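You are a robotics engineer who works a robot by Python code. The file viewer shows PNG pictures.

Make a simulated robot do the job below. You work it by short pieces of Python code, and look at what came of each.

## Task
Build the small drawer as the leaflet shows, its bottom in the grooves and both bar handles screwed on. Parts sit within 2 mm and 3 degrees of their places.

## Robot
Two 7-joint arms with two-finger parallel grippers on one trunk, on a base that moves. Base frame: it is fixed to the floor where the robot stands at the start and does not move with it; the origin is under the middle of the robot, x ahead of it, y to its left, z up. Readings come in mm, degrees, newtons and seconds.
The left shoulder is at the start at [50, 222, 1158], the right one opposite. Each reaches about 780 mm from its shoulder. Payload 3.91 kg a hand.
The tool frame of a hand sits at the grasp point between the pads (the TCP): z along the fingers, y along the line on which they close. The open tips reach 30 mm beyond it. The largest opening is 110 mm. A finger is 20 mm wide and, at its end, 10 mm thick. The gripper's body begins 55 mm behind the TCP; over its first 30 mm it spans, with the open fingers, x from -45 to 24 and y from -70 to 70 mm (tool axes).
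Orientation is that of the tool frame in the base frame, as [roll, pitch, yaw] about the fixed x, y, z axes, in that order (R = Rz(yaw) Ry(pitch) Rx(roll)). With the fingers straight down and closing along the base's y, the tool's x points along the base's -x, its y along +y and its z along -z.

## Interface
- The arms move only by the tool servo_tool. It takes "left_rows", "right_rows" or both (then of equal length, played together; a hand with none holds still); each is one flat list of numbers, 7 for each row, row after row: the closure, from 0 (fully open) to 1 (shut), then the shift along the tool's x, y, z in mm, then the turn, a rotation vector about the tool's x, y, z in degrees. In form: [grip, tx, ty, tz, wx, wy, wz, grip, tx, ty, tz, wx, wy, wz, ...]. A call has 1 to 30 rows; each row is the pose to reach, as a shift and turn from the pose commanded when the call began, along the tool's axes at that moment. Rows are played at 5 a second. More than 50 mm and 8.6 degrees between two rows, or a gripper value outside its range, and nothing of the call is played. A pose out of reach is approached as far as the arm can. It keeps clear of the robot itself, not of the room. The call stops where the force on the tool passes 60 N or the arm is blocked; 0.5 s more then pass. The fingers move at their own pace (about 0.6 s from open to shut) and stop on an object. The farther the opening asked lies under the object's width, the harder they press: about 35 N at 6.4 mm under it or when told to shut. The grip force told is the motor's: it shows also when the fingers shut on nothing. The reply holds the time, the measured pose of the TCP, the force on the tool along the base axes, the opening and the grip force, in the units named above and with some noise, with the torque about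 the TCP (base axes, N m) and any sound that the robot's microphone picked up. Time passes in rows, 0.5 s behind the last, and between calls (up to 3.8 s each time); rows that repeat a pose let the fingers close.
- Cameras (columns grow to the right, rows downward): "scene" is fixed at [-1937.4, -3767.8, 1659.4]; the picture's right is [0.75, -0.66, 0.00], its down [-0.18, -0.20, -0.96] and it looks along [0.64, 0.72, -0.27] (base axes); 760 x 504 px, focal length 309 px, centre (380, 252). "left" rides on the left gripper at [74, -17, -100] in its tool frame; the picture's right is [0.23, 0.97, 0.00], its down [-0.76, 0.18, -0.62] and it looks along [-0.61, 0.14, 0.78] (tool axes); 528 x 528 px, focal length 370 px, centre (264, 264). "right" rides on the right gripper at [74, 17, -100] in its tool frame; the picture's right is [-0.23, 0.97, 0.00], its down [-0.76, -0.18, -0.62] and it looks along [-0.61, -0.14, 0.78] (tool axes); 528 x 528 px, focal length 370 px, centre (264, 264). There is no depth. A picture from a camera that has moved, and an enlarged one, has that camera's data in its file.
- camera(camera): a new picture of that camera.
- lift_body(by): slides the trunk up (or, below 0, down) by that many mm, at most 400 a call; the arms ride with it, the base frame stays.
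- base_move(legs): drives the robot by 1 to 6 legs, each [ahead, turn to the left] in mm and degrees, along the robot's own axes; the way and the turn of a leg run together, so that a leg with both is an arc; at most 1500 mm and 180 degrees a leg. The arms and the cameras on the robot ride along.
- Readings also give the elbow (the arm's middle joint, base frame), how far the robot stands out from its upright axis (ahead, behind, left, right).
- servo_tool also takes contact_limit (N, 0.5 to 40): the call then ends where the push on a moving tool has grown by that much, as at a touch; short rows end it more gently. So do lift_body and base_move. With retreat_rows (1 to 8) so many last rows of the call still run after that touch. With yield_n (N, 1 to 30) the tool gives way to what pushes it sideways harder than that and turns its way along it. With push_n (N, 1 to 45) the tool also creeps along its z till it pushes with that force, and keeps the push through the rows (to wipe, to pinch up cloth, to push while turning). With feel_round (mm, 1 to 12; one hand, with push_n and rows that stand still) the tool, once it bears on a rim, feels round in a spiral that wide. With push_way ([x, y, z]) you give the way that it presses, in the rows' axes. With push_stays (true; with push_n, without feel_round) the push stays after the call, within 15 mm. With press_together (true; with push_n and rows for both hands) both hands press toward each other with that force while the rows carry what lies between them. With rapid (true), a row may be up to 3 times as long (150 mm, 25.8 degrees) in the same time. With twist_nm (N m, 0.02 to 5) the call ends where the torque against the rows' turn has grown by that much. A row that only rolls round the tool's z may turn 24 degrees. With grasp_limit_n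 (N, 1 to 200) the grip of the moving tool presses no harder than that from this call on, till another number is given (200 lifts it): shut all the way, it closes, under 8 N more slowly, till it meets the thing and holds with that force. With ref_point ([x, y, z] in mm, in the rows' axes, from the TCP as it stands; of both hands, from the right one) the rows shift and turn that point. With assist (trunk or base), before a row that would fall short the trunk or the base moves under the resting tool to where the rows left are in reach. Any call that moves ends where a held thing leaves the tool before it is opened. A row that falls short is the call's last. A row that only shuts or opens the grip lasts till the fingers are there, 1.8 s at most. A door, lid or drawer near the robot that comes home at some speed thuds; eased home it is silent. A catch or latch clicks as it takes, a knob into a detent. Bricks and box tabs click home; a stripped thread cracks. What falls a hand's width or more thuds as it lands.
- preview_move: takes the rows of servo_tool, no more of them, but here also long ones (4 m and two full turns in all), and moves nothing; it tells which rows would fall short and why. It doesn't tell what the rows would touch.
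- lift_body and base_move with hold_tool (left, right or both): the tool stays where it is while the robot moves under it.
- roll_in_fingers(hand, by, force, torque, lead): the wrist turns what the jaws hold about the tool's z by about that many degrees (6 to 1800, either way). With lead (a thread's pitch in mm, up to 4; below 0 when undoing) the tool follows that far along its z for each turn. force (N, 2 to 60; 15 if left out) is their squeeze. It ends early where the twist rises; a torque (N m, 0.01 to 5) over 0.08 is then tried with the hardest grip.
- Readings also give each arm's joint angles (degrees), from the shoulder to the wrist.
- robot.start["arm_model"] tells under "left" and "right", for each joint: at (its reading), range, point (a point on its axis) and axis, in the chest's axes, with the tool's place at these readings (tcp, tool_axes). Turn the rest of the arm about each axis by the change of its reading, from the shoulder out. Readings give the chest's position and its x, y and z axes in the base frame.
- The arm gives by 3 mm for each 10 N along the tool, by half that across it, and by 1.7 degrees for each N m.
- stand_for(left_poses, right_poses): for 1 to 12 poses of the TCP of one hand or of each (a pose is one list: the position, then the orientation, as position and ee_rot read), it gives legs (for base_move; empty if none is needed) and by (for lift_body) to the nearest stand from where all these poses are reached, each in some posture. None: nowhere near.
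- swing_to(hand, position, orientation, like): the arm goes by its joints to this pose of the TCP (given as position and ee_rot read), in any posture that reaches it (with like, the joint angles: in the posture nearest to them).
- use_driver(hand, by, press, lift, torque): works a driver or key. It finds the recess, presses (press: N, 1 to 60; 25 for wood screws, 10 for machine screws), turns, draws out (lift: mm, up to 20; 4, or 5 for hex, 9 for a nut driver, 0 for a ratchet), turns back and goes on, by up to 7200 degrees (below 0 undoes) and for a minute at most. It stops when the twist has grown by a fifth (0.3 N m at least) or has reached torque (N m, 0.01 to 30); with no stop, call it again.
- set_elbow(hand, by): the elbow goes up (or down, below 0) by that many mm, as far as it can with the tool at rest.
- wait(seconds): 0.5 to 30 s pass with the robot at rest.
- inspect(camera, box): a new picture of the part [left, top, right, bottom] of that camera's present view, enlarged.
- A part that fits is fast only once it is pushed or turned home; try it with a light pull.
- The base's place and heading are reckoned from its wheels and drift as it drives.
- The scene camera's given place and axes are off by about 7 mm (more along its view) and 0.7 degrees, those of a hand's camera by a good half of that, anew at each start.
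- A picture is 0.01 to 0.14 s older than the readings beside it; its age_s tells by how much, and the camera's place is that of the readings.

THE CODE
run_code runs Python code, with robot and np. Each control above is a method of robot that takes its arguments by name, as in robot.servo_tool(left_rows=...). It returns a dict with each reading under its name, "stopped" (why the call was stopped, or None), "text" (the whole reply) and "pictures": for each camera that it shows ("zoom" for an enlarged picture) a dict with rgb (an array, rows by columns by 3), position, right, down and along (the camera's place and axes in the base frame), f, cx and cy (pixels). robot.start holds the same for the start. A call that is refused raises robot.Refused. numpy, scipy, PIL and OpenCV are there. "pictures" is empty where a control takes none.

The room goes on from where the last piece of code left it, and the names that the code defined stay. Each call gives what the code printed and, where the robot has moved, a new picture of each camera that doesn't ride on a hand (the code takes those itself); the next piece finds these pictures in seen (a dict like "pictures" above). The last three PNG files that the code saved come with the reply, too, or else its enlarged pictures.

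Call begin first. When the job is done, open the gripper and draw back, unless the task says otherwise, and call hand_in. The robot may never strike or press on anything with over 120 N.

Request:
begin()

```text
The code runs in /workdir/runs/start0.
t: 0.0
left_position: [403.4, -14.6, 1181.8]
left_ee_rot: [-179.9, 0.1, 179.9]
left_force: [-0.6, 0.5, -0.5]
left_torque: [0.02, 0.0, -0.02]
left_gripper_width: 110.0
left_grasp_force: 0.1
left_joint angles: [115.0, 8.7, -81.5, 79.5, -67.2, 105.6, -104.1]
left_elbow: [318.2, 251.1, 1286.3]
right_position: [263.6, -306.5, 1119.0]
right_ee_rot: [179.9, 0.0, 179.8]
right_force: [0.1, 0.3, 0.1]
right_torque: [-0.01, 0.01, 0.01]
right_gripper_width: 110.0
right_grasp_force: 0.0
right_joint angles: [-2.2, 103.9, 33.0, 132.1, -58.5, 102.0, -130.1]
right_elbow: [69.2, -508.9, 1239.3]
trunk travel left (down, up): [-400.0, 82.0]
robot x, y, heading: [0.9, 1.3, -0.1]
stands out: [448.0, 293.0, 309.0, 578.0]
chest position: [-1.2, -0.0, 1158.4]
chest axes: [[1.0, 0.0, 0.0], [0.0, 1.0, 0.0], [0.0, 0.0, 1.0]]
at 0 s; pictures: scene
```

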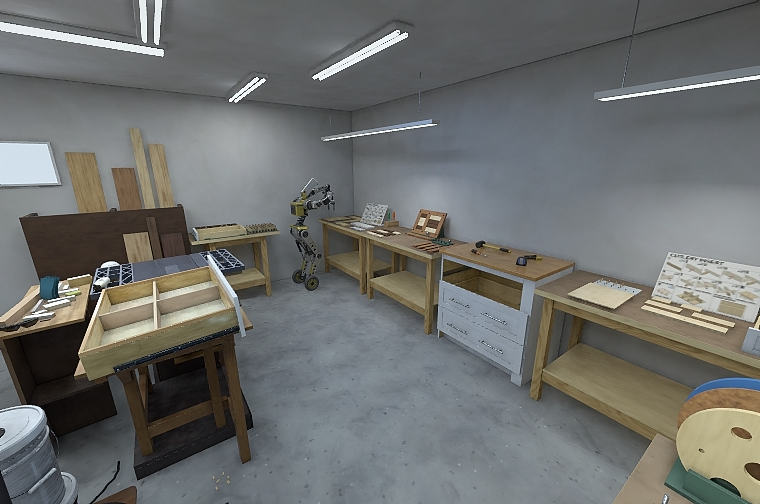

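```python
from PIL import Image
import json
print(robot.start.keys())
print(robot.start['arm_model'])
def save(p,name):
    Image.fromarray(np.asarray(p['rgb']).astype(np.uint8)).save(name)
for c in ['left','right']:
    r=robot.camera(camera=c)
    p=r['pictures'][c]
    print({k:v for k,v in p.items() if k!='rgb'})
    save(p,c+'.png')
r=robot.inspect(camera='scene',box=[280,160,420,300])
save(r['pictures']['zoom'],'z.png')
print(r['text'])
```

```text
dict_keys(['stopped', 'text', 't', 'left_position', 'left_ee_rot', 'left_force', 'left_torque', 'left_gripper_width', 'left_grasp_force', 'left_joint angles', 'left_elbow', 'right_position', 'right_ee_rot', 'right_force', 'right_torque', 'right_gripper_width', 'right_grasp_force', 'right_joint angles', 'right_elbow', 'trunk travel left (down, up)', 'robot x, y, heading', 'stands out', 'chest position', 'chest axes', 'pictures', 'arm_model'])
{'left': {'at': [114.99, 8.69, -81.49, 79.55, -67.17, 105.64, -104.09], 'range': [[-66.0, 170.0], [-23.0, 147.0], [-147.0, 147.0], [2.0, 144.0], [-164.0, 164.0], [-115.0, 115.0], [-172.0, 172.0]], 'point': [[50.0, 157.8, 0.0], [50.0, 222.2, 0.0], [130.0, 235.7, 37.3], [318.1, 247.6, 128.2], [357.0, 168.1, 160.6], [402.9, -14.8, 213.4], [403.0, -14.8, 158.4]], 'axis': [[0.0, -1.0, 0.0], [-0.4225, 0.0, 0.9064], [-0.896, -0.151, -0.4177], [0.4381, -0.1463, -0.8869], [-0.2342, 0.934, -0.2698], [0.9699, 0.2436, 0.0014], [-0.0015, -0.0001, 1.0]], 'slides': [False, False, False, False, False, False, False], 'tcp': [403.2, -14.8, 23.4], 'tool_axes': [[-1.0, -0.0002, -0.0015], [-0.0002, 1.0, 0.0001], [0.0015, 0.0001, -1.0]]}, 'right': {'at': [-2.17, 103.9, 32.97, 132.07, -58.54, 101.96, -130.1], 'range': [[-66.0, 170.0], [-23.0, 147.0], [-147.0, 147.0], [2.0, 144.0], [-164.0, 164.0], [-115.0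, 115.0], [-172.0, 172.0]], 'point': [[50.0, -157.8, 0.0], [50.0, -222.2, 0.0], [50.8, -308.9, 21.4], [69.9, -508.5, 81.4], [139.7, -452.3, 110.7], [263.3, -305.9, 151.3], [263.3, -305.9, 96.3]], 'axis': [[0.0, -1.0, 0.0], [-0.9993, 0.0, 0.0379], [0.0091, -0.9707, 0.24], [-0.513, 0.2015, 0.8344], [0.631, 0.7475, 0.2074], [-0.7641, 0.6451, 0.0], [0.0001, 0.0001, -1.0]], 'slides': [False, False, False, False, False, False, False], 'tcp': [263.3, -305.9, -38.7], 'tool_axes': [[-1.0, 0.0012, -0.0001], [0.0012, 1.0, 0.0001], [0.0001, 0.0001, -1.0]]}}
{'position': array([ 330.4,  -31.1, 1280.8]), 'right': array([-2.276e-01,  9.737e-01, -9.000e-04]), 'down': array([0.7604, 0.1783, 0.6245]), 'along': array([ 0.6083,  0.1415, -0.7811]), 'f': 369.7, 'cx': 264.0, 'cy': 264.0, 'age_s': 0.049}
{'position': array([ 189.2, -289.5, 1218.3]), 'right': array([2.265e-01, 9.740e-01, 5.000e-04]), 'down': array([ 0.7627, -0.1777,  0.6219]), 'along': array([ 0.6058, -0.1404, -0.7831]), 'f': 369.7, 'cx': 264.0, 'cy': 264.0, 'age_s': 0.037}
3.60 times; it has an f, cx and cy of its own
at 0 s; pictures: left.png, right.png, z.png
```

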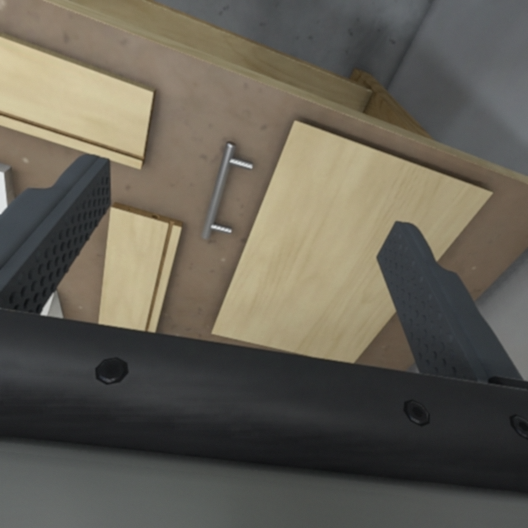

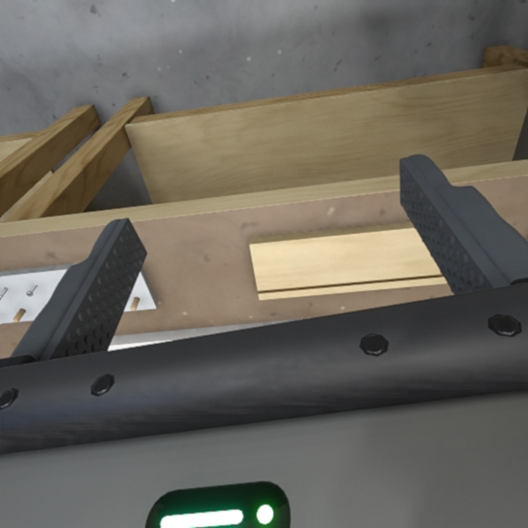

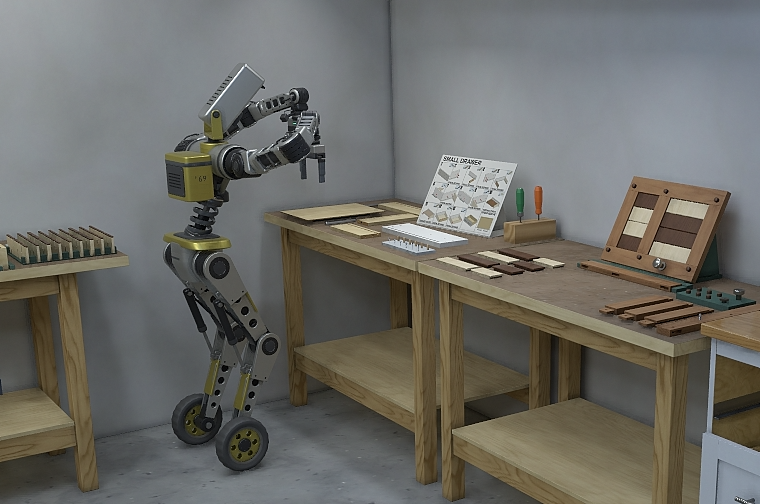

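```python
r=robot.inspect(camera='scene',box=[350,195,410,235])
save(r['pictures']['zoom'],'z.png')
print({k:v for k,v in r['pictures']['zoom'].items() if k!='rgb'})
r=robot.inspect(camera='scene',box=[315,200,400,245])
save(r['pictures']['zoom'],'z2.png')
print(r['text'])
```

```text
{'position': array([-1937.4, -3767.8,  1659.4]), 'right': array([ 0.7491, -0.6624,  0.    ]), 'down': array([-0.178 , -0.2014, -0.9632]), 'along': array([ 0.638 ,  0.7216, -0.2688]), 'f': 3894.2, 'cx': 380.0, 'cy': 718.2, 'age_s': 0.094}
8.94 times; it has an f, cx and cy of its own
at 0 s; pictures: z.png, z2.png
```

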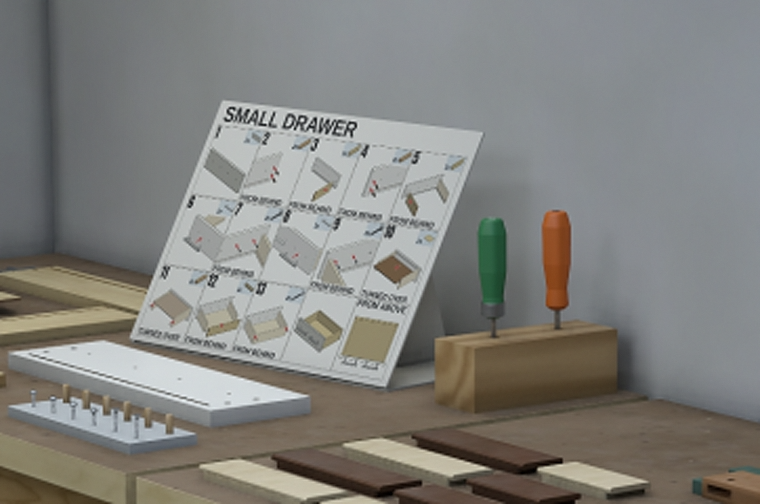

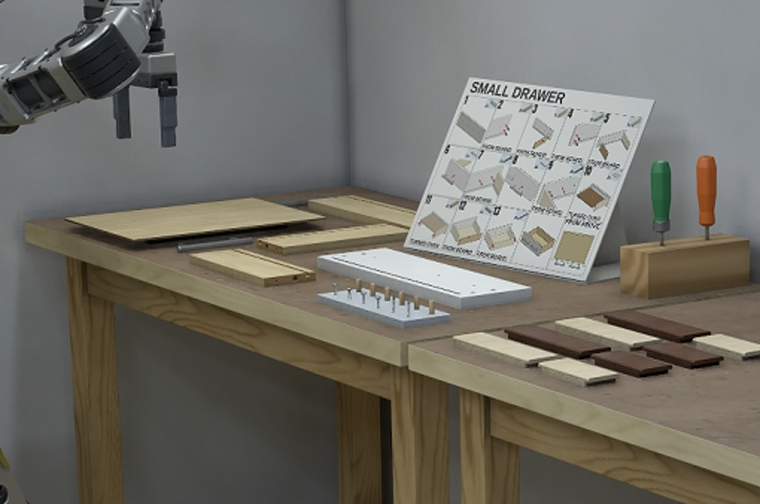

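```python
lib = r'''
import numpy as np, cv2
from PIL import Image, ImageDraw
from scipy.spatial.transform import Rotation as Rot
S={}
def upd(r):
    for k,v in r.items():
        if k not in ('pictures','text'): S[k]=v
    return r
def Rof(e): return Rot.from_euler('xyz',e,degrees=True).as_matrix()
def eul(R): return Rot.from_matrix(R).as_euler('xyz',degrees=True)
def rv(v): return Rot.from_rotvec(np.radians(np.array(v,float))).as_matrix()
def pose(h): return np.array(S[h+'_position'],float), Rof(S[h+'_ee_rot'])
def unit(v):
    v=np.array(v,float); return v/np.linalg.norm(v)
def frame(z,x):
    z=unit(z); x=np.array(x,float); x=unit(x-z*(x@z)); return np.column_stack([x,np.cross(z,x),z])
def down(yaw): return Rof([180,0,yaw])
def save(p,name,rot=0):
    a=np.asarray(p['rgb']).astype(np.uint8)
    Image.fromarray(np.ascontiguousarray(np.rot90(a,rot))).save(name)
def ray(p,u,v):
    d=np.array(p['along'])+np.array(p['right'])*(u-p['cx'])/p['f']+np.array(p['down'])*(v-p['cy'])/p['f']
    return np.array(p['position'],float),unit(d)
def onz(p,u,v,z):
    o,d=ray(p,u,v); return o+d*(z-o[2])/d[2]
def onplane(p,u,v,P,n):
    o,d=ray(p,u,v); n=np.array(n,float); return o+d*((np.array(P)-o)@n)/(d@n)
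def proj(p,P):
    d=np.array(P,float)-np.array(p['position']); z=d@np.array(p['along'])
    return np.stack([p['cx']+p['f']*(d@np.array(p['right']))/z,p['cy']+p['f']*(d@np.array(p['down']))/z],-1)
def tri(obs):
    A=np.zeros((3,3));b=np.zeros(3);rs=[]
    for p,u,v in obs:
        o,d=ray(p,u,v);M=np.eye(3)-np.outer(d,d);A+=M;b+=M@o;rs.append((o,M))
    X=np.linalg.solve(A,b)
    return X,[round(float(np.linalg.norm(M@(X-o))),2) for o,M in rs]
'''
open('lib0.py','w').write(lib)
exec(lib)
np.set_printoptions(precision=2,suppress=True,linewidth=150)
upd(robot.start)
z2=r['pictures']['zoom']
L0=robot.camera(camera='left')['pictures']['left']
R0=robot.camera(camera='right')['pictures']['right']
# handle ends/ panel corner
print(tri([(L0,491,191),(z2,66,219)]))
print(tri([(L0,295,121),(z2,133,239)]))
print(tri([(R0,250,244),(z2,265,279)]))
for uv in [(405,247),(585,283),(405,345),(27,224),(345,188),(650,298),(750,283),(460,308),(532,298),(405,328),(318,302)]:
    print(uv,onz(z2,*uv,850))
```

```text
(array([470.58, 271.5 , 889.46]), [3.1, 3.1])
(array([446.24,  26.41, 889.27]), [3.2, 3.2])
(array([ 428.37, -362.65,  877.67]), [6.53, 6.53])
(405, 247) [ 870.87 -146.58  850.  ]
(585, 283) [ 883.55 -586.14  850.  ]
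(405, 345) [ 388.06 -765.29  850.  ]
(27, 224) [516.42 474.2  850.  ]
(345, 188) [1179.28  433.14  850.  ]
(650, 298) [ 876.97 -742.35  850.  ]
(750, 283) [1076.47 -756.73  850.  ]
(460, 308) [ 612.06 -611.33  850.  ]
(532, 298) [ 742.74 -623.66  850.  ]
(405, 328) [ 460.19 -672.87  850.  ]
(318, 302) [ 480.75 -433.72  850.  ]
at 0 s; pictures: none, as the robot has not moved
```

```python
lib = r'''
CMD={}; GR={'left':0.0,'right':0.0}
def cur(h):
    p,R=pose(h)
    if h in CMD:
        pc,Rc=CMD[h]
        if np.linalg.norm(pc-p)<4 and np.degrees(Rot.from_matrix(Rc.T@R).magnitude())<2.0: return pc.copy(),Rc.copy()
    return p,R
def brief(r,h=None):
    hs=[h] if h else ['left','right']
    for h in hs:
        print(h[0].upper(),r[h+'_position'],r[h+'_ee_rot'],'F',r[h+'_force'],'T',r[h+'_torque'],'w',r[h+'_gripper_width'],'g',r[h+'_grasp_force'])
    extra=[l for l in r['text'].split('\n') if not any(l.startswith(k) for k in ('t:','left_','right_','trunk travel','robot x','stands out','chest '))]
    if r.get('stopped') or extra: print('   >>',r.get('stopped'),'|',' / '.join(extra))
def mkrows(p0,R0,wps,g,step=40,astep=8):
    rows=[];pa,Ra=p0,R0
    for (pb,Rb) in wps:
        pb=np.array(pb,float)
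        w=Rot.from_matrix(Ra.T@Rb).as_rotvec()
        n=max(1,int(np.ceil(np.linalg.norm(pb-pa)/step-1e-6)),int(np.ceil(np.degrees(np.linalg.norm(w))/astep-1e-6)))
        for i in range(1,n+1):
            s=i/n
            rows.append((pa+(pb-pa)*s,Ra@Rot.from_rotvec(w*s).as_matrix()))
        pa,Ra=pb,Rb
    return rows
def flat(p0,R0,rows,g):
    out=[]
    for p,R in rows:
        out+=[float(g)]+[float(x) for x in R0.T@(p-p0)]+[float(x) for x in np.degrees(Rot.from_matrix(R0.T@R).as_rotvec())]
    return out
def go(h,p=None,R=None,g=None,step=40,astep=8,hold=0,via=(),q=False,**kw):
    p0,R0=cur(h)
    if p is None: p=p0
    if R is None: R=R0
    if g is not None: GR[h]=g
    rows=mkrows(p0,R0,list(via)+[(np.array(p,float),R)],GR[h],step,astep)
    rows+= [rows[-1]]*hold
    while rows:
        part,rows=rows[:30],rows[30:]
        r=upd(robot.servo_tool(**{h+'_rows':flat(p0,R0,part,GR[h])},**kw))
        if r['stopped'] or 'push_n' in kw or 'yield_n' in kw:
            CMD.pop(h,None); break
        p0,R0=part[-1]; CMD[h]=(p0.copy(),R0.copy())
    if not q or r['stopped']: brief(r,h)
    return r
def rel(h,d,**kw):
    p0,R0=cur(h); return go(h,p0+np.array(d,float),R0,**kw)
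def grip(h,g,**kw): return go(h,g=g,hold=kw.pop('hold',1),**kw)
def gw(w): return float(np.clip(1-w/110,0,1))
def prev(h,p,R,via=()):
    p0,R0=cur(h)
    rows=list(via)+[(np.array(p,float),R)]
    r=robot.preview_move(**{h+'_rows':flat(p0,R0,rows,GR[h])})
    print(r['text']); return r
def swing(h,p,R,like=None):
    kw={} if like is None else {'like':[float(x) for x in like]}
    r=upd(robot.swing_to(hand=h,position=[float(x) for x in p],orientation=[float(x) for x in eul(R)],**kw)); CMD.pop(h,None); brief(r,h); print('  q',r[h+'_joint angles']); return r
PICS={}
def cam(c,name=None,rot=0):
    p=robot.camera(camera=c)['pictures'][c]
    if name: PICS[name]=p; save(p,name+'.png',rot)
    return p
def zoom(c,box,name=None,rot=0):
    p=robot.inspect(camera=c,box=[float(x) for x in box])['pictures']['zoom']
    if name: PICS[name]=p; save(p,name+'.png',rot)
    return p
'''
open('lib1.py','w').write(lib); exec(lib)
Rl=frame([0.5,0.1,-0.866],[-1,0,0])
prev('right',[640,-400,1150],Rl)
go('right',[640,-400,1150],Rl)
p=cam('right','a',2)
```

```text
right hand would fall short: row 1 (row 1: joint 1, 7 at its end (1 is at the shoulder); short by 14.0 mm and 1.0 degrees; another posture of the arm reaches the last pose; with assist the robot looks for a place from which the rows are in reach)
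R [629.1, -394.7, 1150.1] [172.6, 28.9, 176.2] F [0.5, -0.1, 0.2] T [0.05, -0.01, 0.01] w 110.0 g 0.1
   >> None | right hand out of reach, approached as far as the arm can: row 10 (row 10: joint 1, 7 at its end (1 is at the shoulder); short by 12.0 mm and 1.0 degrees) / right joints allow a turn about the tool's z of: [350.0, 0.0]
at 3 s; pictures: scene, a.png
```

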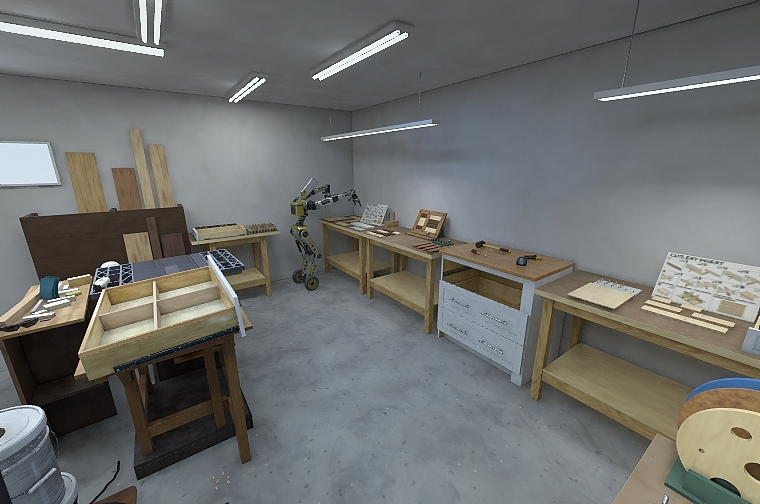

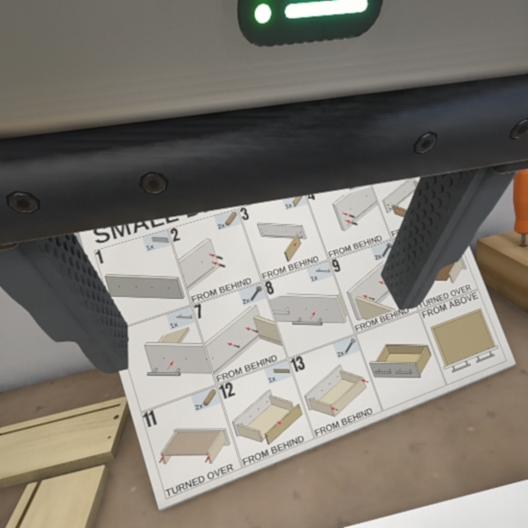

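```python
Rl=frame([0.82,0.05,-0.57],[-1,0,0])
go('right',[620,-440,1150],Rl)
p=cam('right','a',2)
print(S['right_joint angles'])
```

```text
R [618.8, -441.5, 1149.5] [171.9, 55.0, 173.4] F [-0.1, 0.6, -0.1] T [0.06, 0.02, -0.01] w 110.0 g 0.1
   >> None | right joints allow a turn about the tool's z of: [340.0, -10.0]
[-55.6, 116.3, 59.6, 77.3, -84.9, 39.4, -163.6]
at 4 s; pictures: scene, a.png
```

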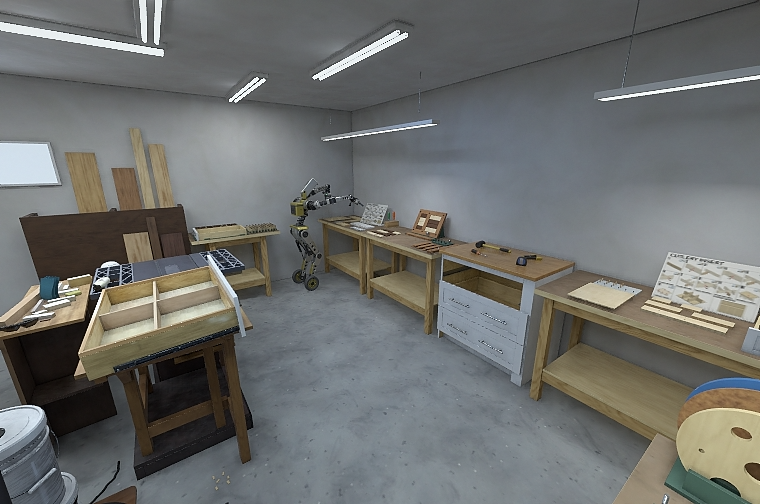

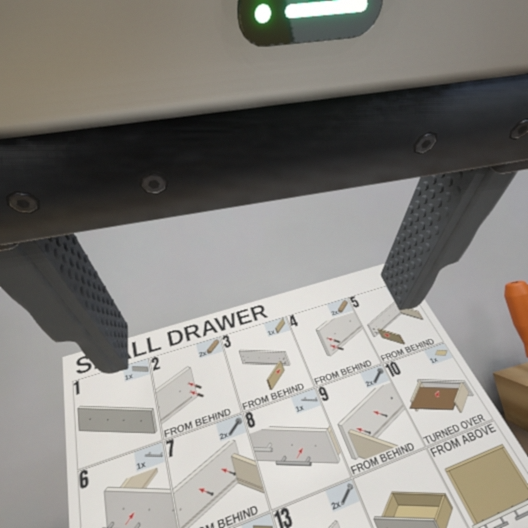

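```python
def zr(c,box,name):  # box in the rotated (180) picture
    l,t,r_,b=box
    return zoom(c,[528-r_,528-b,528-l,528-t],name,2)
def mosaic(names,out,cols=2):
    ims=[Image.open(n+'.png') for n in names]
    w=max(i.width for i in ims);h=max(i.height for i in ims)
    rows=(len(ims)+cols-1)//cols
    M=Image.new('RGB',(w*cols,h*rows))
    for k,i in enumerate(ims): M.paste(i,((k%cols)*w,(k//cols)*h))
    M.save(out+'.png')
import os
os.makedirs('t',exist_ok=True)
zr('right',[68,355,168,455],'t/s1');zr('right',[145,335,250,440],'t/s2');zr('right',[218,312,323,417],'t/s3');zr('right',[288,292,388,392],'t/s4')
zr('right',[350,275,450,375],'t/s5');zr('right',[230,385,340,495],'t/s8');zr('right',[315,360,430,475],'t/s9');zr('right',[385,340,495,450],'t/s10')
mosaic(['t/s1','t/s2','t/s3','t/s4'],'m1');mosaic(['t/s5','t/s8','t/s9','t/s10'],'m2')
```

```text
at 4 s; pictures: s10.png, m1.png, m2.png
```

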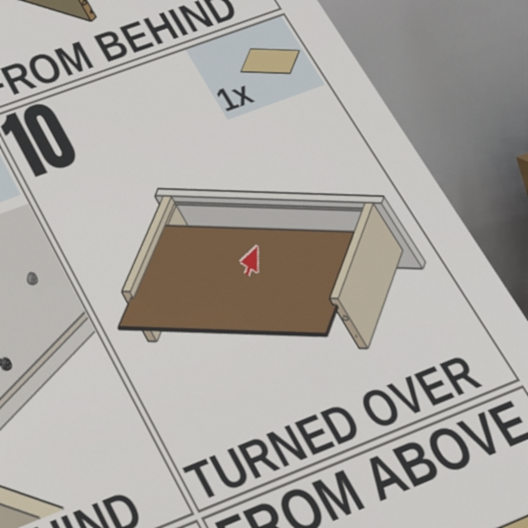

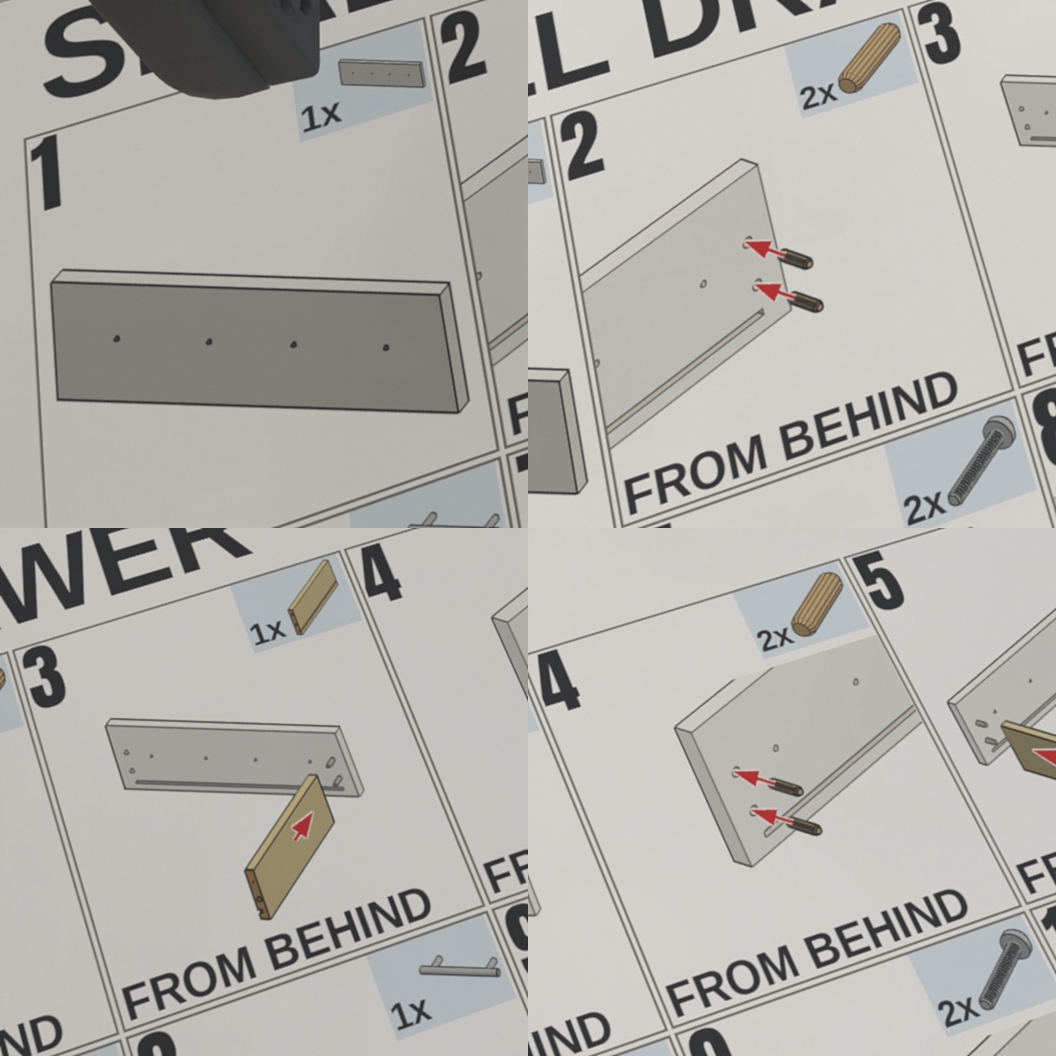

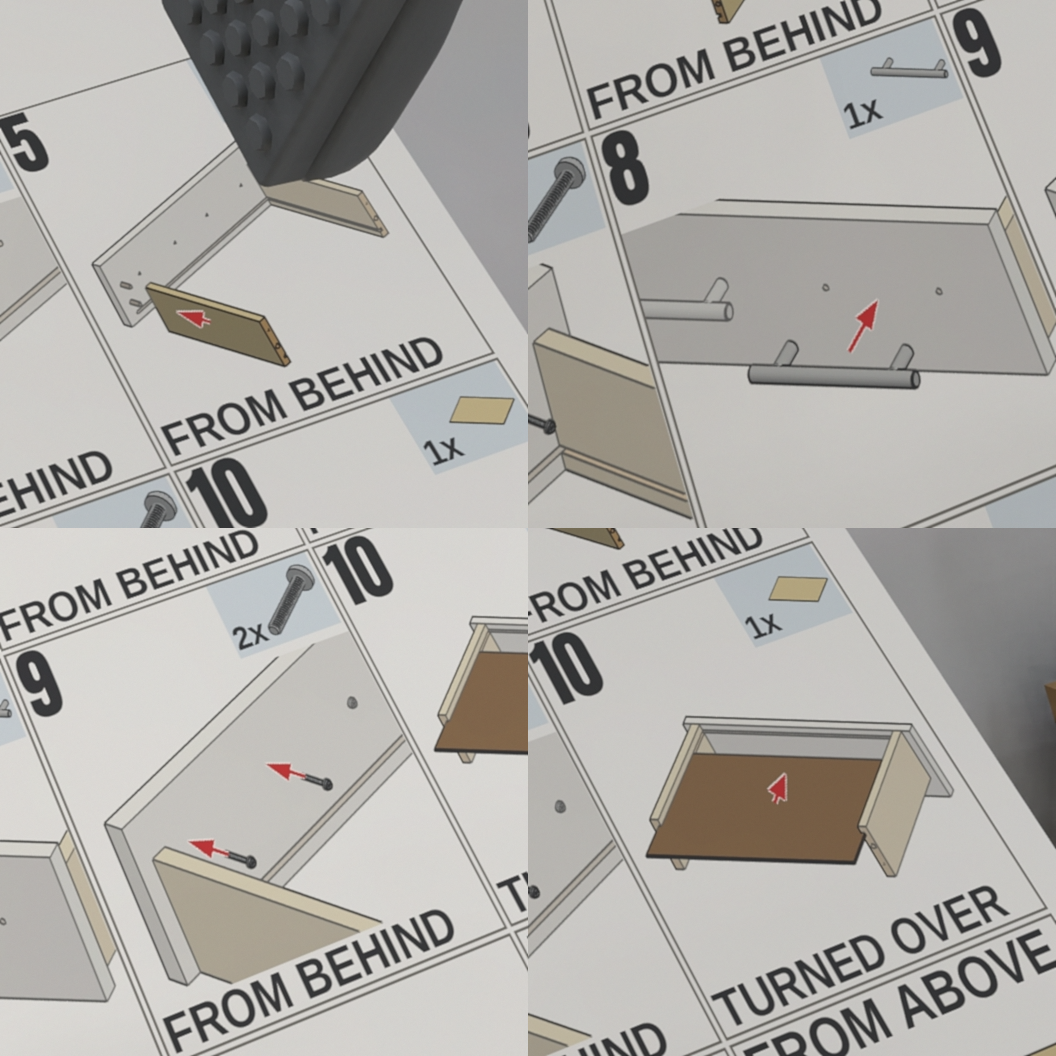

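```python
Rl=frame([0.66,0.05,-0.75],[-1,0,0])
go('right',[635,-440,1090],Rl)
p=cam('right','a',2)
print(S['right_joint angles'])
```

```text
R [633.6, -438.4, 1090.2] [175.0, 41.2, 176.7] F [0.0, 1.0, -0.7] T [-0.01, -0.03, -0.01] w 110.0 g 0.1
   >> None | right joints allow a turn about the tool's z of: [360.0, 0.0]
[-64.2, 124.9, 60.3, 64.4, -74.6, 47.8, -172.8]
at 5 s; pictures: scene, a.png
```

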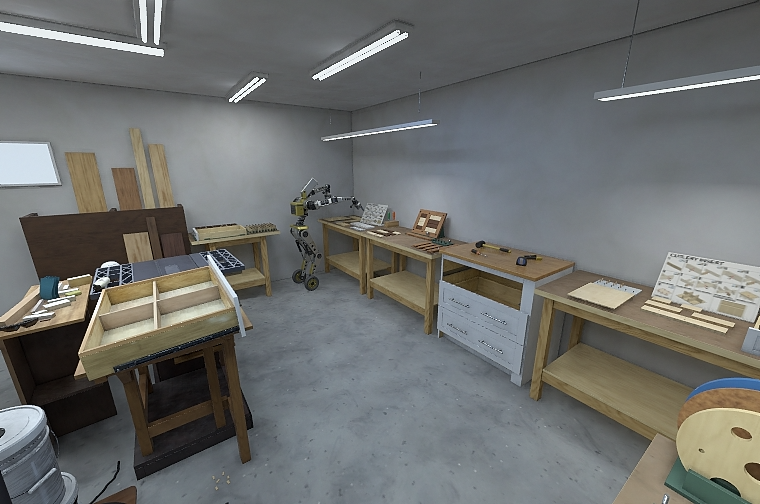

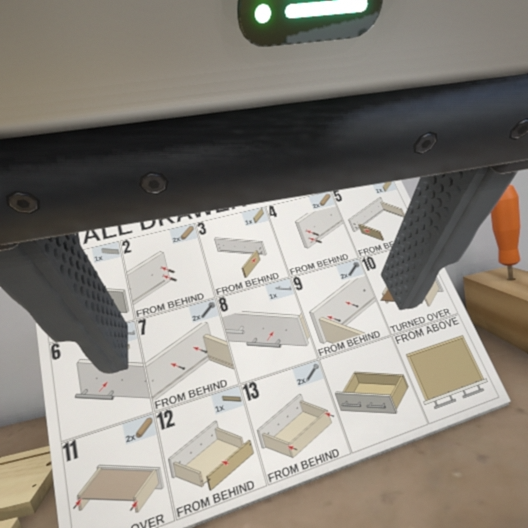

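```python
zr('right',[45,325,155,435],'t/s6');zr('right',[135,297,245,407],'t/s7');zr('right',[58,410,176,528],'t/s11');zr('right',[155,390,275,510],'t/s12')
zr('right',[238,362,353,477],'t/s13');zr('right',[320,340,430,450],'t/s14');zr('right',[390,315,505,430],'t/s15');zr('right',[330,175,425,270],'t/s5')
zr('right',[250,385,340,475],'s13')
mosaic(['t/s6','t/s7','t/s11','t/s12'],'m1');mosaic(['t/s13','t/s14','t/s15','t/s5'],'m2')
```

```text
at 5 s; pictures: s13.png, m1.png, m2.png
```

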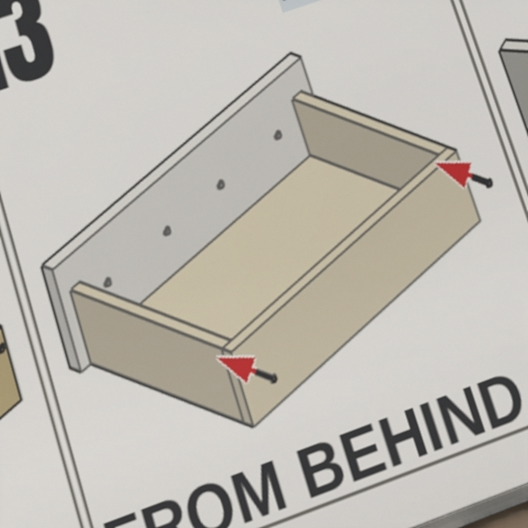

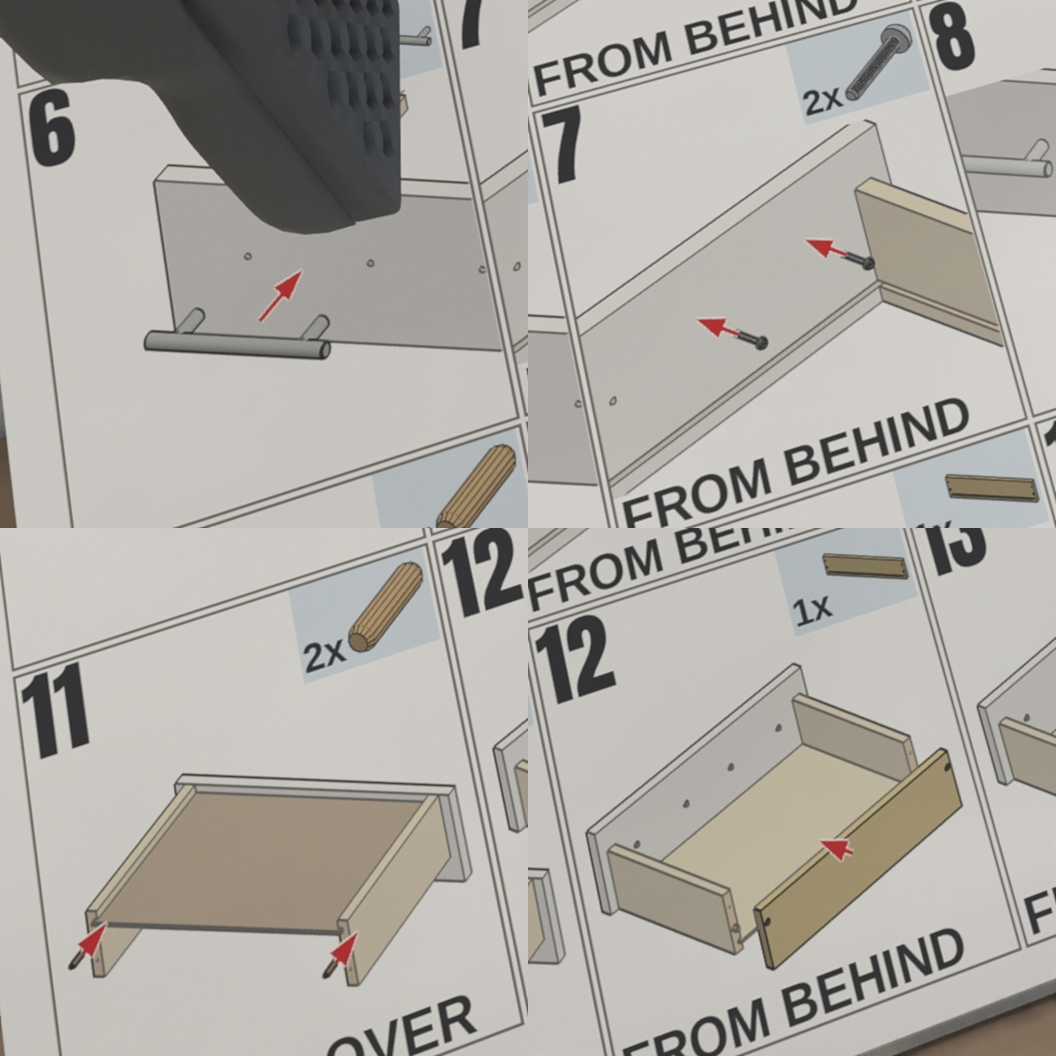

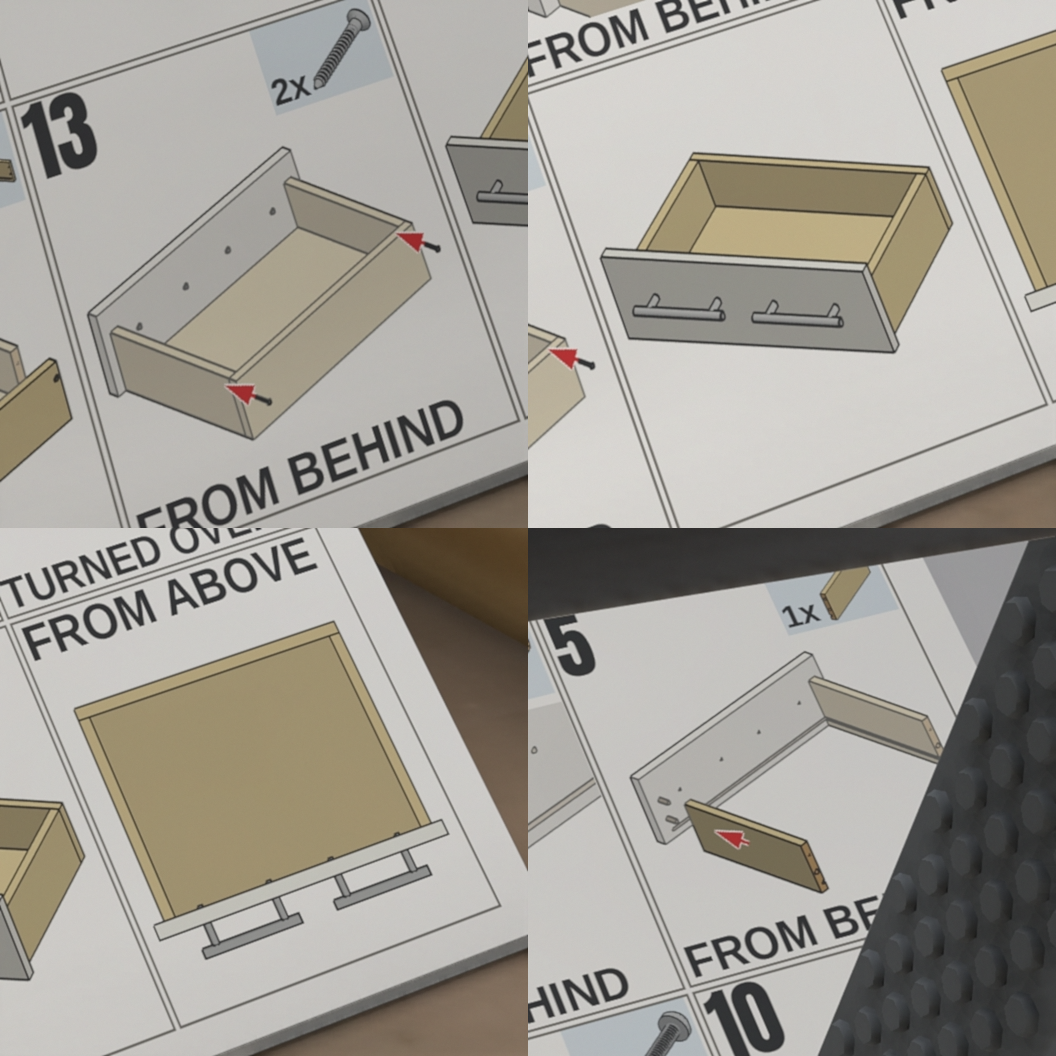

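```python
CAMT={'left':np.array([74,-17,-100.]),'right':np.array([74,17,-100.])}
def viewR(yaw,tilt=20):
    # tool orientation such that the direction 'tilt' deg off z toward -x points straight down
    return down(yaw)@rv([0,tilt,0])
def viewpose(h,target,dist,yaw,tilt=20):
    R=viewR(yaw,tilt); c=np.array(target,float)+[0,0,dist]
    return c-R@CAMT[h],R
go('right',[520,-440,1180],down(170))
go('right',[480,-480,1180],down(90))
P,R=viewpose('right',[560,-520,870],400,0)
print(P,eul(R))
go('right',P,R)
print(S['right_joint angles'])
p=cam('right','v1')
```

```text
R [518.5, -440.2, 1180.3] [180.0, 0.1, 169.9] F [-0.4, -0.3, 0.0] T [0.01, 0.02, -0.02] w 110.0 g 0.1
   >> None | right joints allow a turn about the tool's z of: [350.0, 0.0]
R [480.8, -480.1, 1179.9] [-179.9, 0.3, 89.7] F [-0.1, 0.5, 0.8] T [-0.03, 0.0, 0.0] w 110.0 g 0.1
   >> None | right joints allow a turn about the tool's z of: [280.0, -80.0]
[ 524.66 -503.   1150.72] [180. -20.   0.]
R [523.8, -504.0, 1149.0] [180.0, -20.0, -0.3] F [0.0, -0.6, -0.4] T [-0.03, -0.02, 0.0] w 110.0 g 0.1
   >> None | right joints allow a turn about the tool's z of: [180.0, -170.0]
[-42.5, 123.0, 44.6, 61.3, -66.6, 78.6, -3.6]
at 12 s; pictures: scene, v1.png
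```

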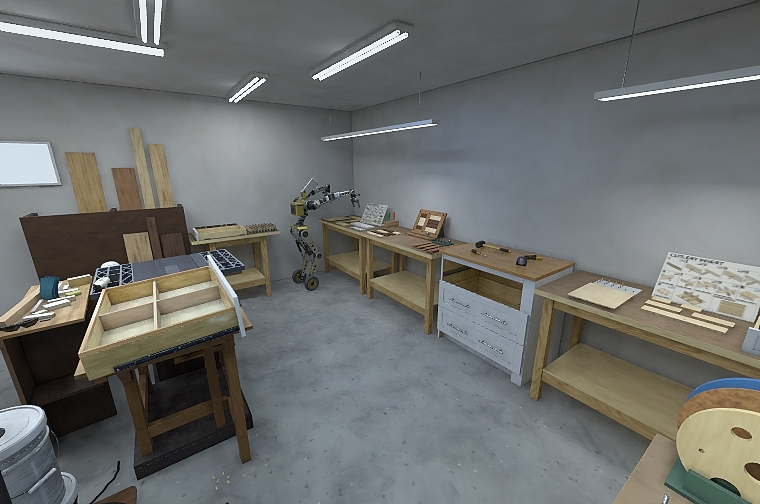

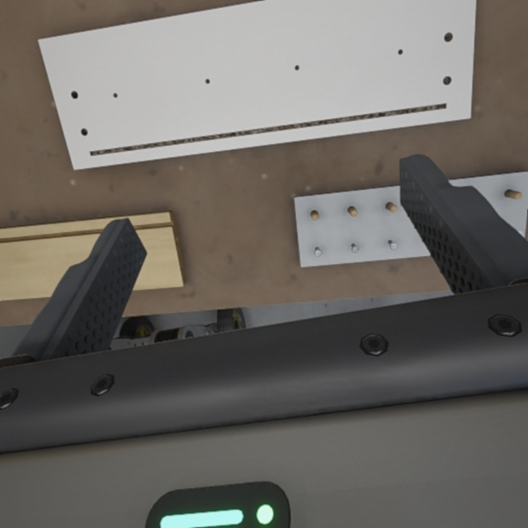

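```python
zoom('right',[280,130,528,378],'z1')
go('left',[420,200,1180],down(180),q=True)
go('left',[450,230,1180],down(-90),q=True)
P,R=viewpose('left',[560,150,870],420,0)
go('left',P,R); print(S['left_joint angles'])
cam('left','v2')
P,R=viewpose('right',[500,-200,870],420,0)
go('right',P,R); print(S['right_joint angles'])
cam('right','v3')
```

```text
L [417.1, 183.9, 1178.4] [179.6, -0.4, -179.4] F [-0.2, 0.9, -0.1] T [-0.02, 0.02, -0.03] w 110.0 g 0.0
   >> stopped in row 2 (left hand): the arm was blocked (forearm on something outside); the commanded pose is now the measured one | left joints allow a turn about the tool's z of: [50.0, -310.0] / the left forearm leant on something, up to 58 N / hardest press of base, trunk or arm so far: 53 N / stops so far: 1 / stopped in row 2 (left hand): the arm was blocked (forearm on something outside); the commanded pose is now the measured one
L [524.5, 133.5, 1170.1] [-179.8, -20.0, 0.1] F [0.7, 0.2, -0.1] T [0.05, -0.02, -0.01] w 110.0 g 0.0
   >> None | left joints allow a turn about the tool's z of: [220.0, -130.0] / the left forearm leant on something, up to 11 N / hardest press of base, trunk or arm so far: 53 N / stops so far: 1
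[130.2, 27.5, -113.1, 84.4, -70.7, 79.3, 51.5]
R [466.6, -181.3, 1167.9] [179.7, -20.1, -0.2] F [-0.1, 0.3, 0.3] T [0.03, 0.0, -0.06] w 110.0 g 0.2
   >> None | right joints allow a turn about the tool's z of: [120.0, -230.0] / hardest press of base, trunk or arm so far: 53 N / stops so far: 1
[-36.7, 142.2, 56.4, 101.6, -66.5, 74.8, 53.0]
at 22 s; hardest press of base, trunk or arm so far: 53 N; pictures: scene, z1.png, v2.png, v3.png
```

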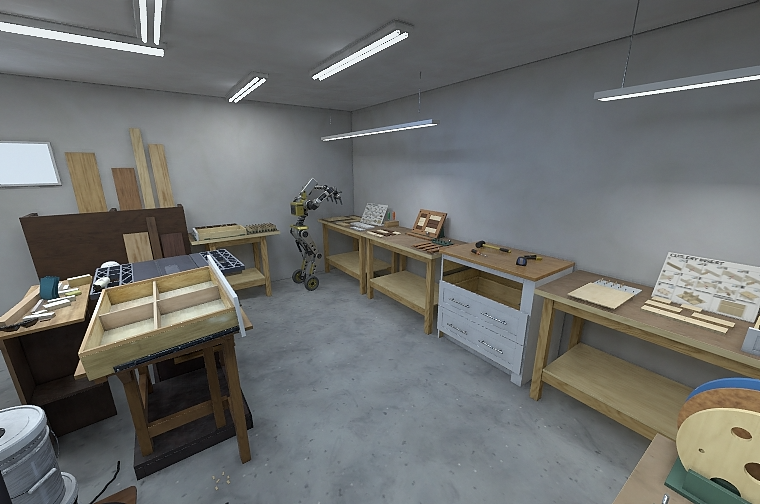

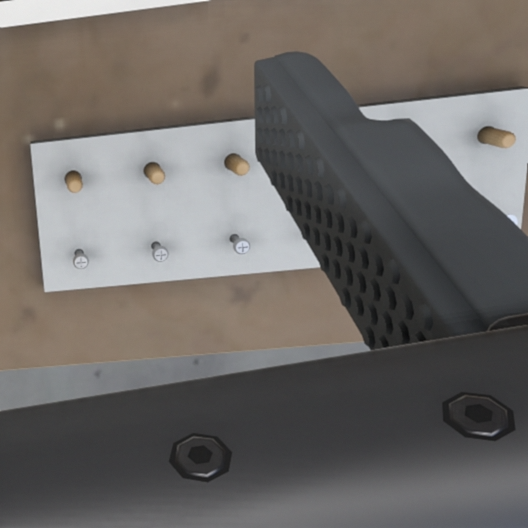

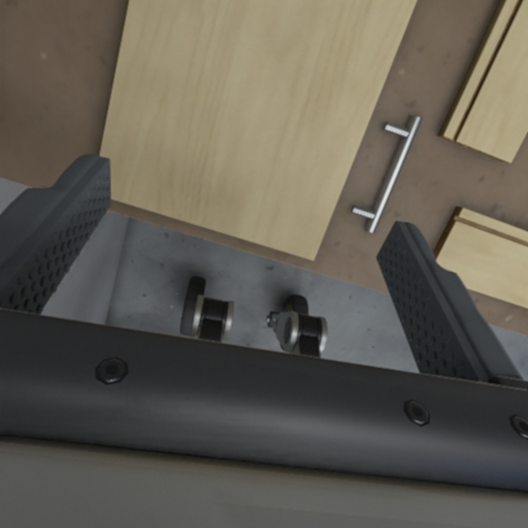

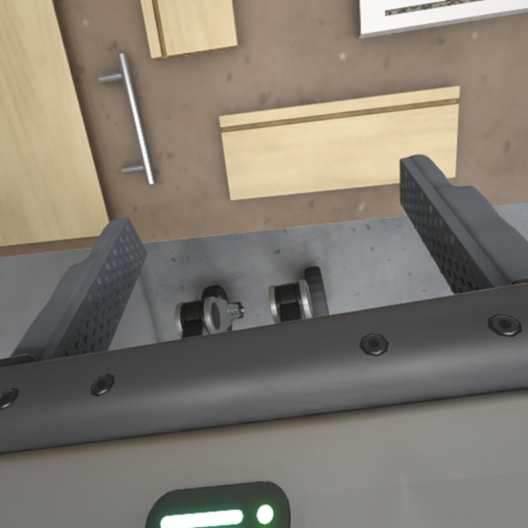

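```python
print(S['left_elbow'],S['right_elbow'],S['stands out'],S['chest position'],S['robot x, y, heading'])
v2=PICS['v2']
for uv in [(130,222),(120,270),(110,318)]: print(onz(v2,*uv,0))
print(onz(L0,388,85,0),onz(L0,432,0,0))
z=zoom('scene',[270,160,400,300],'z')
```

```text
[262.9, 342.4, 1331.7] [201.7, -389.3, 1347.9] [581.0, 293.0, 415.0, 464.0] [-0.7, -0.1, 1158.9] [-0.4, 1.6, 0.0]
[205.41 452.39   0.  ]
[ 21.98 468.41   0.  ]
[-177.4   485.83    0.  ]
[523.97 420.06   0.  ] [290.62 445.39   0.  ]
at 22 s; hardest press of base, trunk or arm so far: 53 N; pictures: z.png
```

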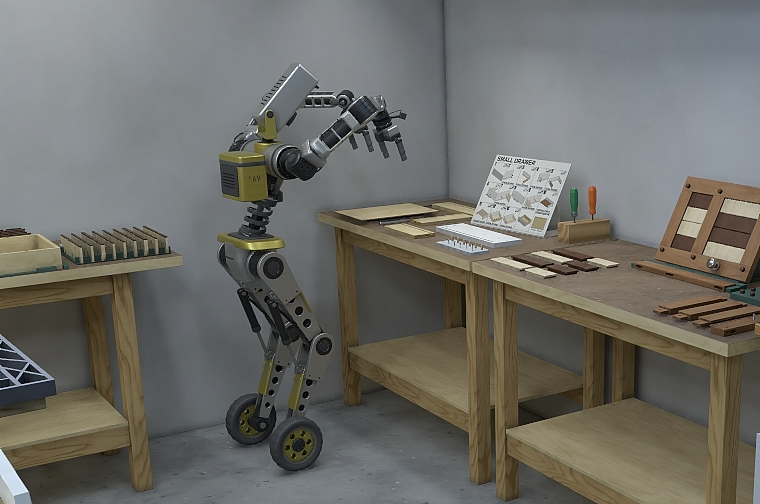

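```python
def ortho(p,x0,x1,y0,y1,z,s=1.0):
    # image: up=+x, right=-y
    H=int((x1-x0)*s);W=int((y1-y0)*s)
    X=x1-(np.arange(H)+.5)/s;Y=y1-(np.arange(W)+.5)/s
    G=np.stack([np.repeat(X[:,None],W,1),np.repeat(Y[None,:],H,0),np.full((H,W),float(z))],-1)
    uv=proj(p,G).astype(np.float32)-0.5
    return cv2.remap(np.asarray(p['rgb']).astype(np.uint8),uv[...,0],uv[...,1],cv2.INTER_CUBIC)
P,R=viewpose('right',[600,-170,870],420,0)
R=viewR(10,38);go('right',[620,-150,1180],R); print(S['right_joint angles'])
cam('right','v4')
R=viewR(-20,45);go('right',[560,-560,1160],R); print(S['right_joint angles'],S['right_elbow'])
cam('right','v5')
```

```text
R [599.1, -157.1, 1196.5] [179.9, -38.1, 8.6] F [0.3, 1.1, 5.5] T [-0.09, 0.24, 0.0] w 110.0 g 0.1
   >> None | right hand out of reach, approached as far as the arm can: row 4 (row 4: joint 1, 2 at its end (1 is at the shoulder); short by 22.0 mm and 2.0 degrees) / right joints allow a turn about the tool's z of: [130.0, -210.0] / hardest press of base, trunk or arm so far: 53 N / stops so far: 1
[-66.3, 146.7, 89.8, 79.9, -96.7, 76.3, 40.0]
R [561.0, -558.8, 1142.7] [179.0, -43.2, -19.2] F [0.3, -0.3, -0.3] T [-0.01, 0.01, -0.01] w 110.0 g 0.0
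   >> None | right joints allow a turn about the tool's z of: [150.0, -190.0] / hardest press of base, trunk or arm so far: 53 N / stops so far: 1
[-49.0, 112.4, 55.2, 70.7, -93.6, 58.0, 22.6] [156.0, -491.0, 1233.6]
at 29 s; hardest press of base, trunk or arm so far: 53 N; pictures: scene, v4.png, v5.png
```

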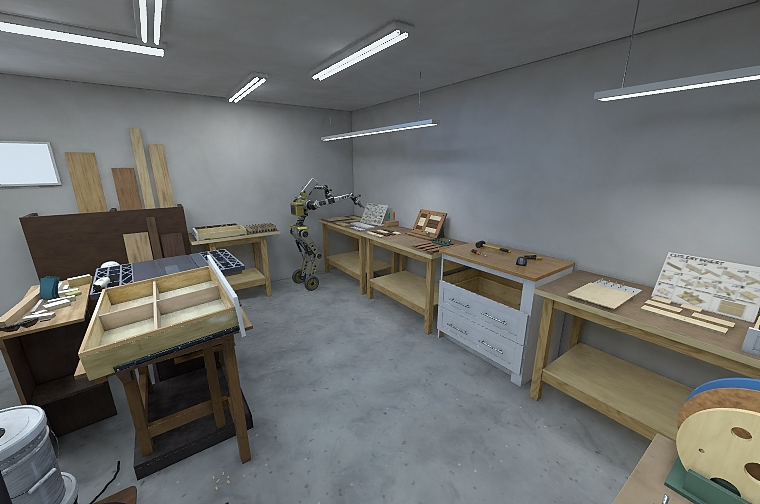

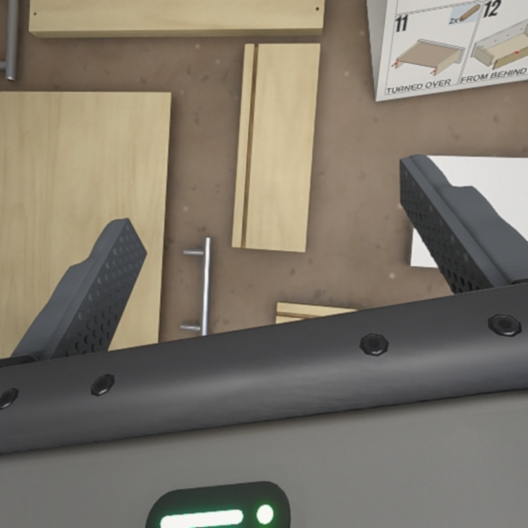

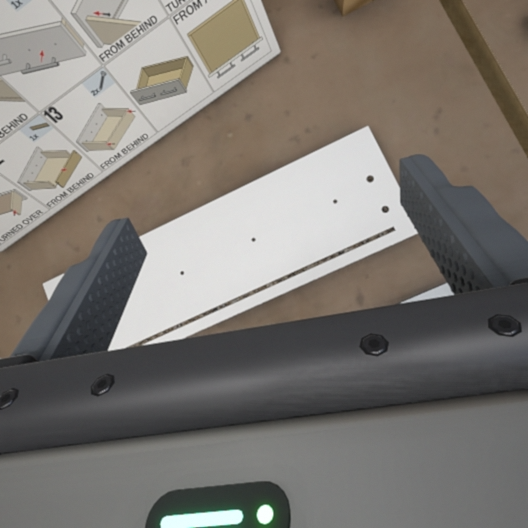

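```python
v1,v3,v4,v5=[PICS[k] for k in ['v1','v3','v4','v5']]
for a,b in [((448,37),(370,179)),((447,80),(385,209)),((400,52),(335,201)),((297,68),(253.5,239.5)),((207,81),(182,273))]:
    print(tri([(v1,*a),(v5,*b)]))
print(tri([(v3,220,116),(v4,277,303)]))
ps=[];
for i in range(8):
    r=robot.camera(camera='right'); ps.append(np.r_[r['pictures']['right']['position'],r['pictures']['right']['along']])
print(np.array(ps), r.keys())
def freemask(p,c):
    m=np.zeros((528,528),np.uint8)
    if c=='right': poly=[(0,0),(528,0),(528,215),(430,145),(390,150),(395,210),(445,290),(100,345),(152,255),(130,210),(0,300)]
    else: poly=[(0,0),(528,0),(528,370),(460,270),(410,215),(370,250),(410,372),(65,305),(118,205),(115,150),(80,145),(0,205)]
    cv2.fillPoly(m,[np.array(poly)],255); return m
acc=None
for k,c in [('v5','right'),('v2','left'),('v4','right'),('v3','right'),('v1','right')]:
    p=PICS[k]; o=ortho(p,300,1050,-820,420,875); q=dict(p); q['rgb']=freemask(p,c); m=ortho(q,300,1050,-820,420,875)>250
    if acc is None: acc=np.zeros_like(o)
    acc[m]=o[m]
im=Image.fromarray(acc);d=ImageDraw.Draw(im)
for x in range(300,1051,100): d.line([(0,1050-x),(1240,1050-x)],fill=(255,255,0));d.text((2,1050-x-12),str(x))
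for y in range(-800,421,100): d.line([(420-y,0),(420-y,750)],fill=(255,255,0));d.text((420-y+2,2),str(y))
im.save('o.png')
```

```text
(array([ 616.09, -679.57,  859.03]), [0.75, 0.75])
(array([ 579.32, -675.7 ,  860.34]), [0.82, 0.82])
(array([ 614.07, -634.99,  860.57]), [1.15, 1.15])
(array([ 622.87, -536.63,  862.9 ]), [1.07, 1.07])
(array([ 632.78, -445.51,  858.58]), [0.83, 0.83])
(array([ 540.05, -124.29,  860.46]), [0.15, 0.15])
[[ 540.   -569.6  1265.9     0.13    0.09   -0.99]
 [ 540.   -569.6  1265.9     0.13    0.09   -0.99]
 [ 540.   -569.6  1265.9     0.13    0.09   -0.99]
 [ 540.   -569.6  1265.9     0.13    0.09   -0.99]
 [ 540.   -569.6  1265.9     0.13    0.09   -0.99]
 [ 540.   -569.6  1265.9     0.13    0.09   -0.99]
 [ 540.   -569.6  1265.9     0.13    0.09   -0.99]
 [ 540.   -569.6  1265.9     0.13    0.09   -0.99]] dict_keys(['stopped', 'text', 'taken', 'pictures'])
at 29 s; hardest press of base, trunk or arm so far: 53 N; pictures: o.png
```

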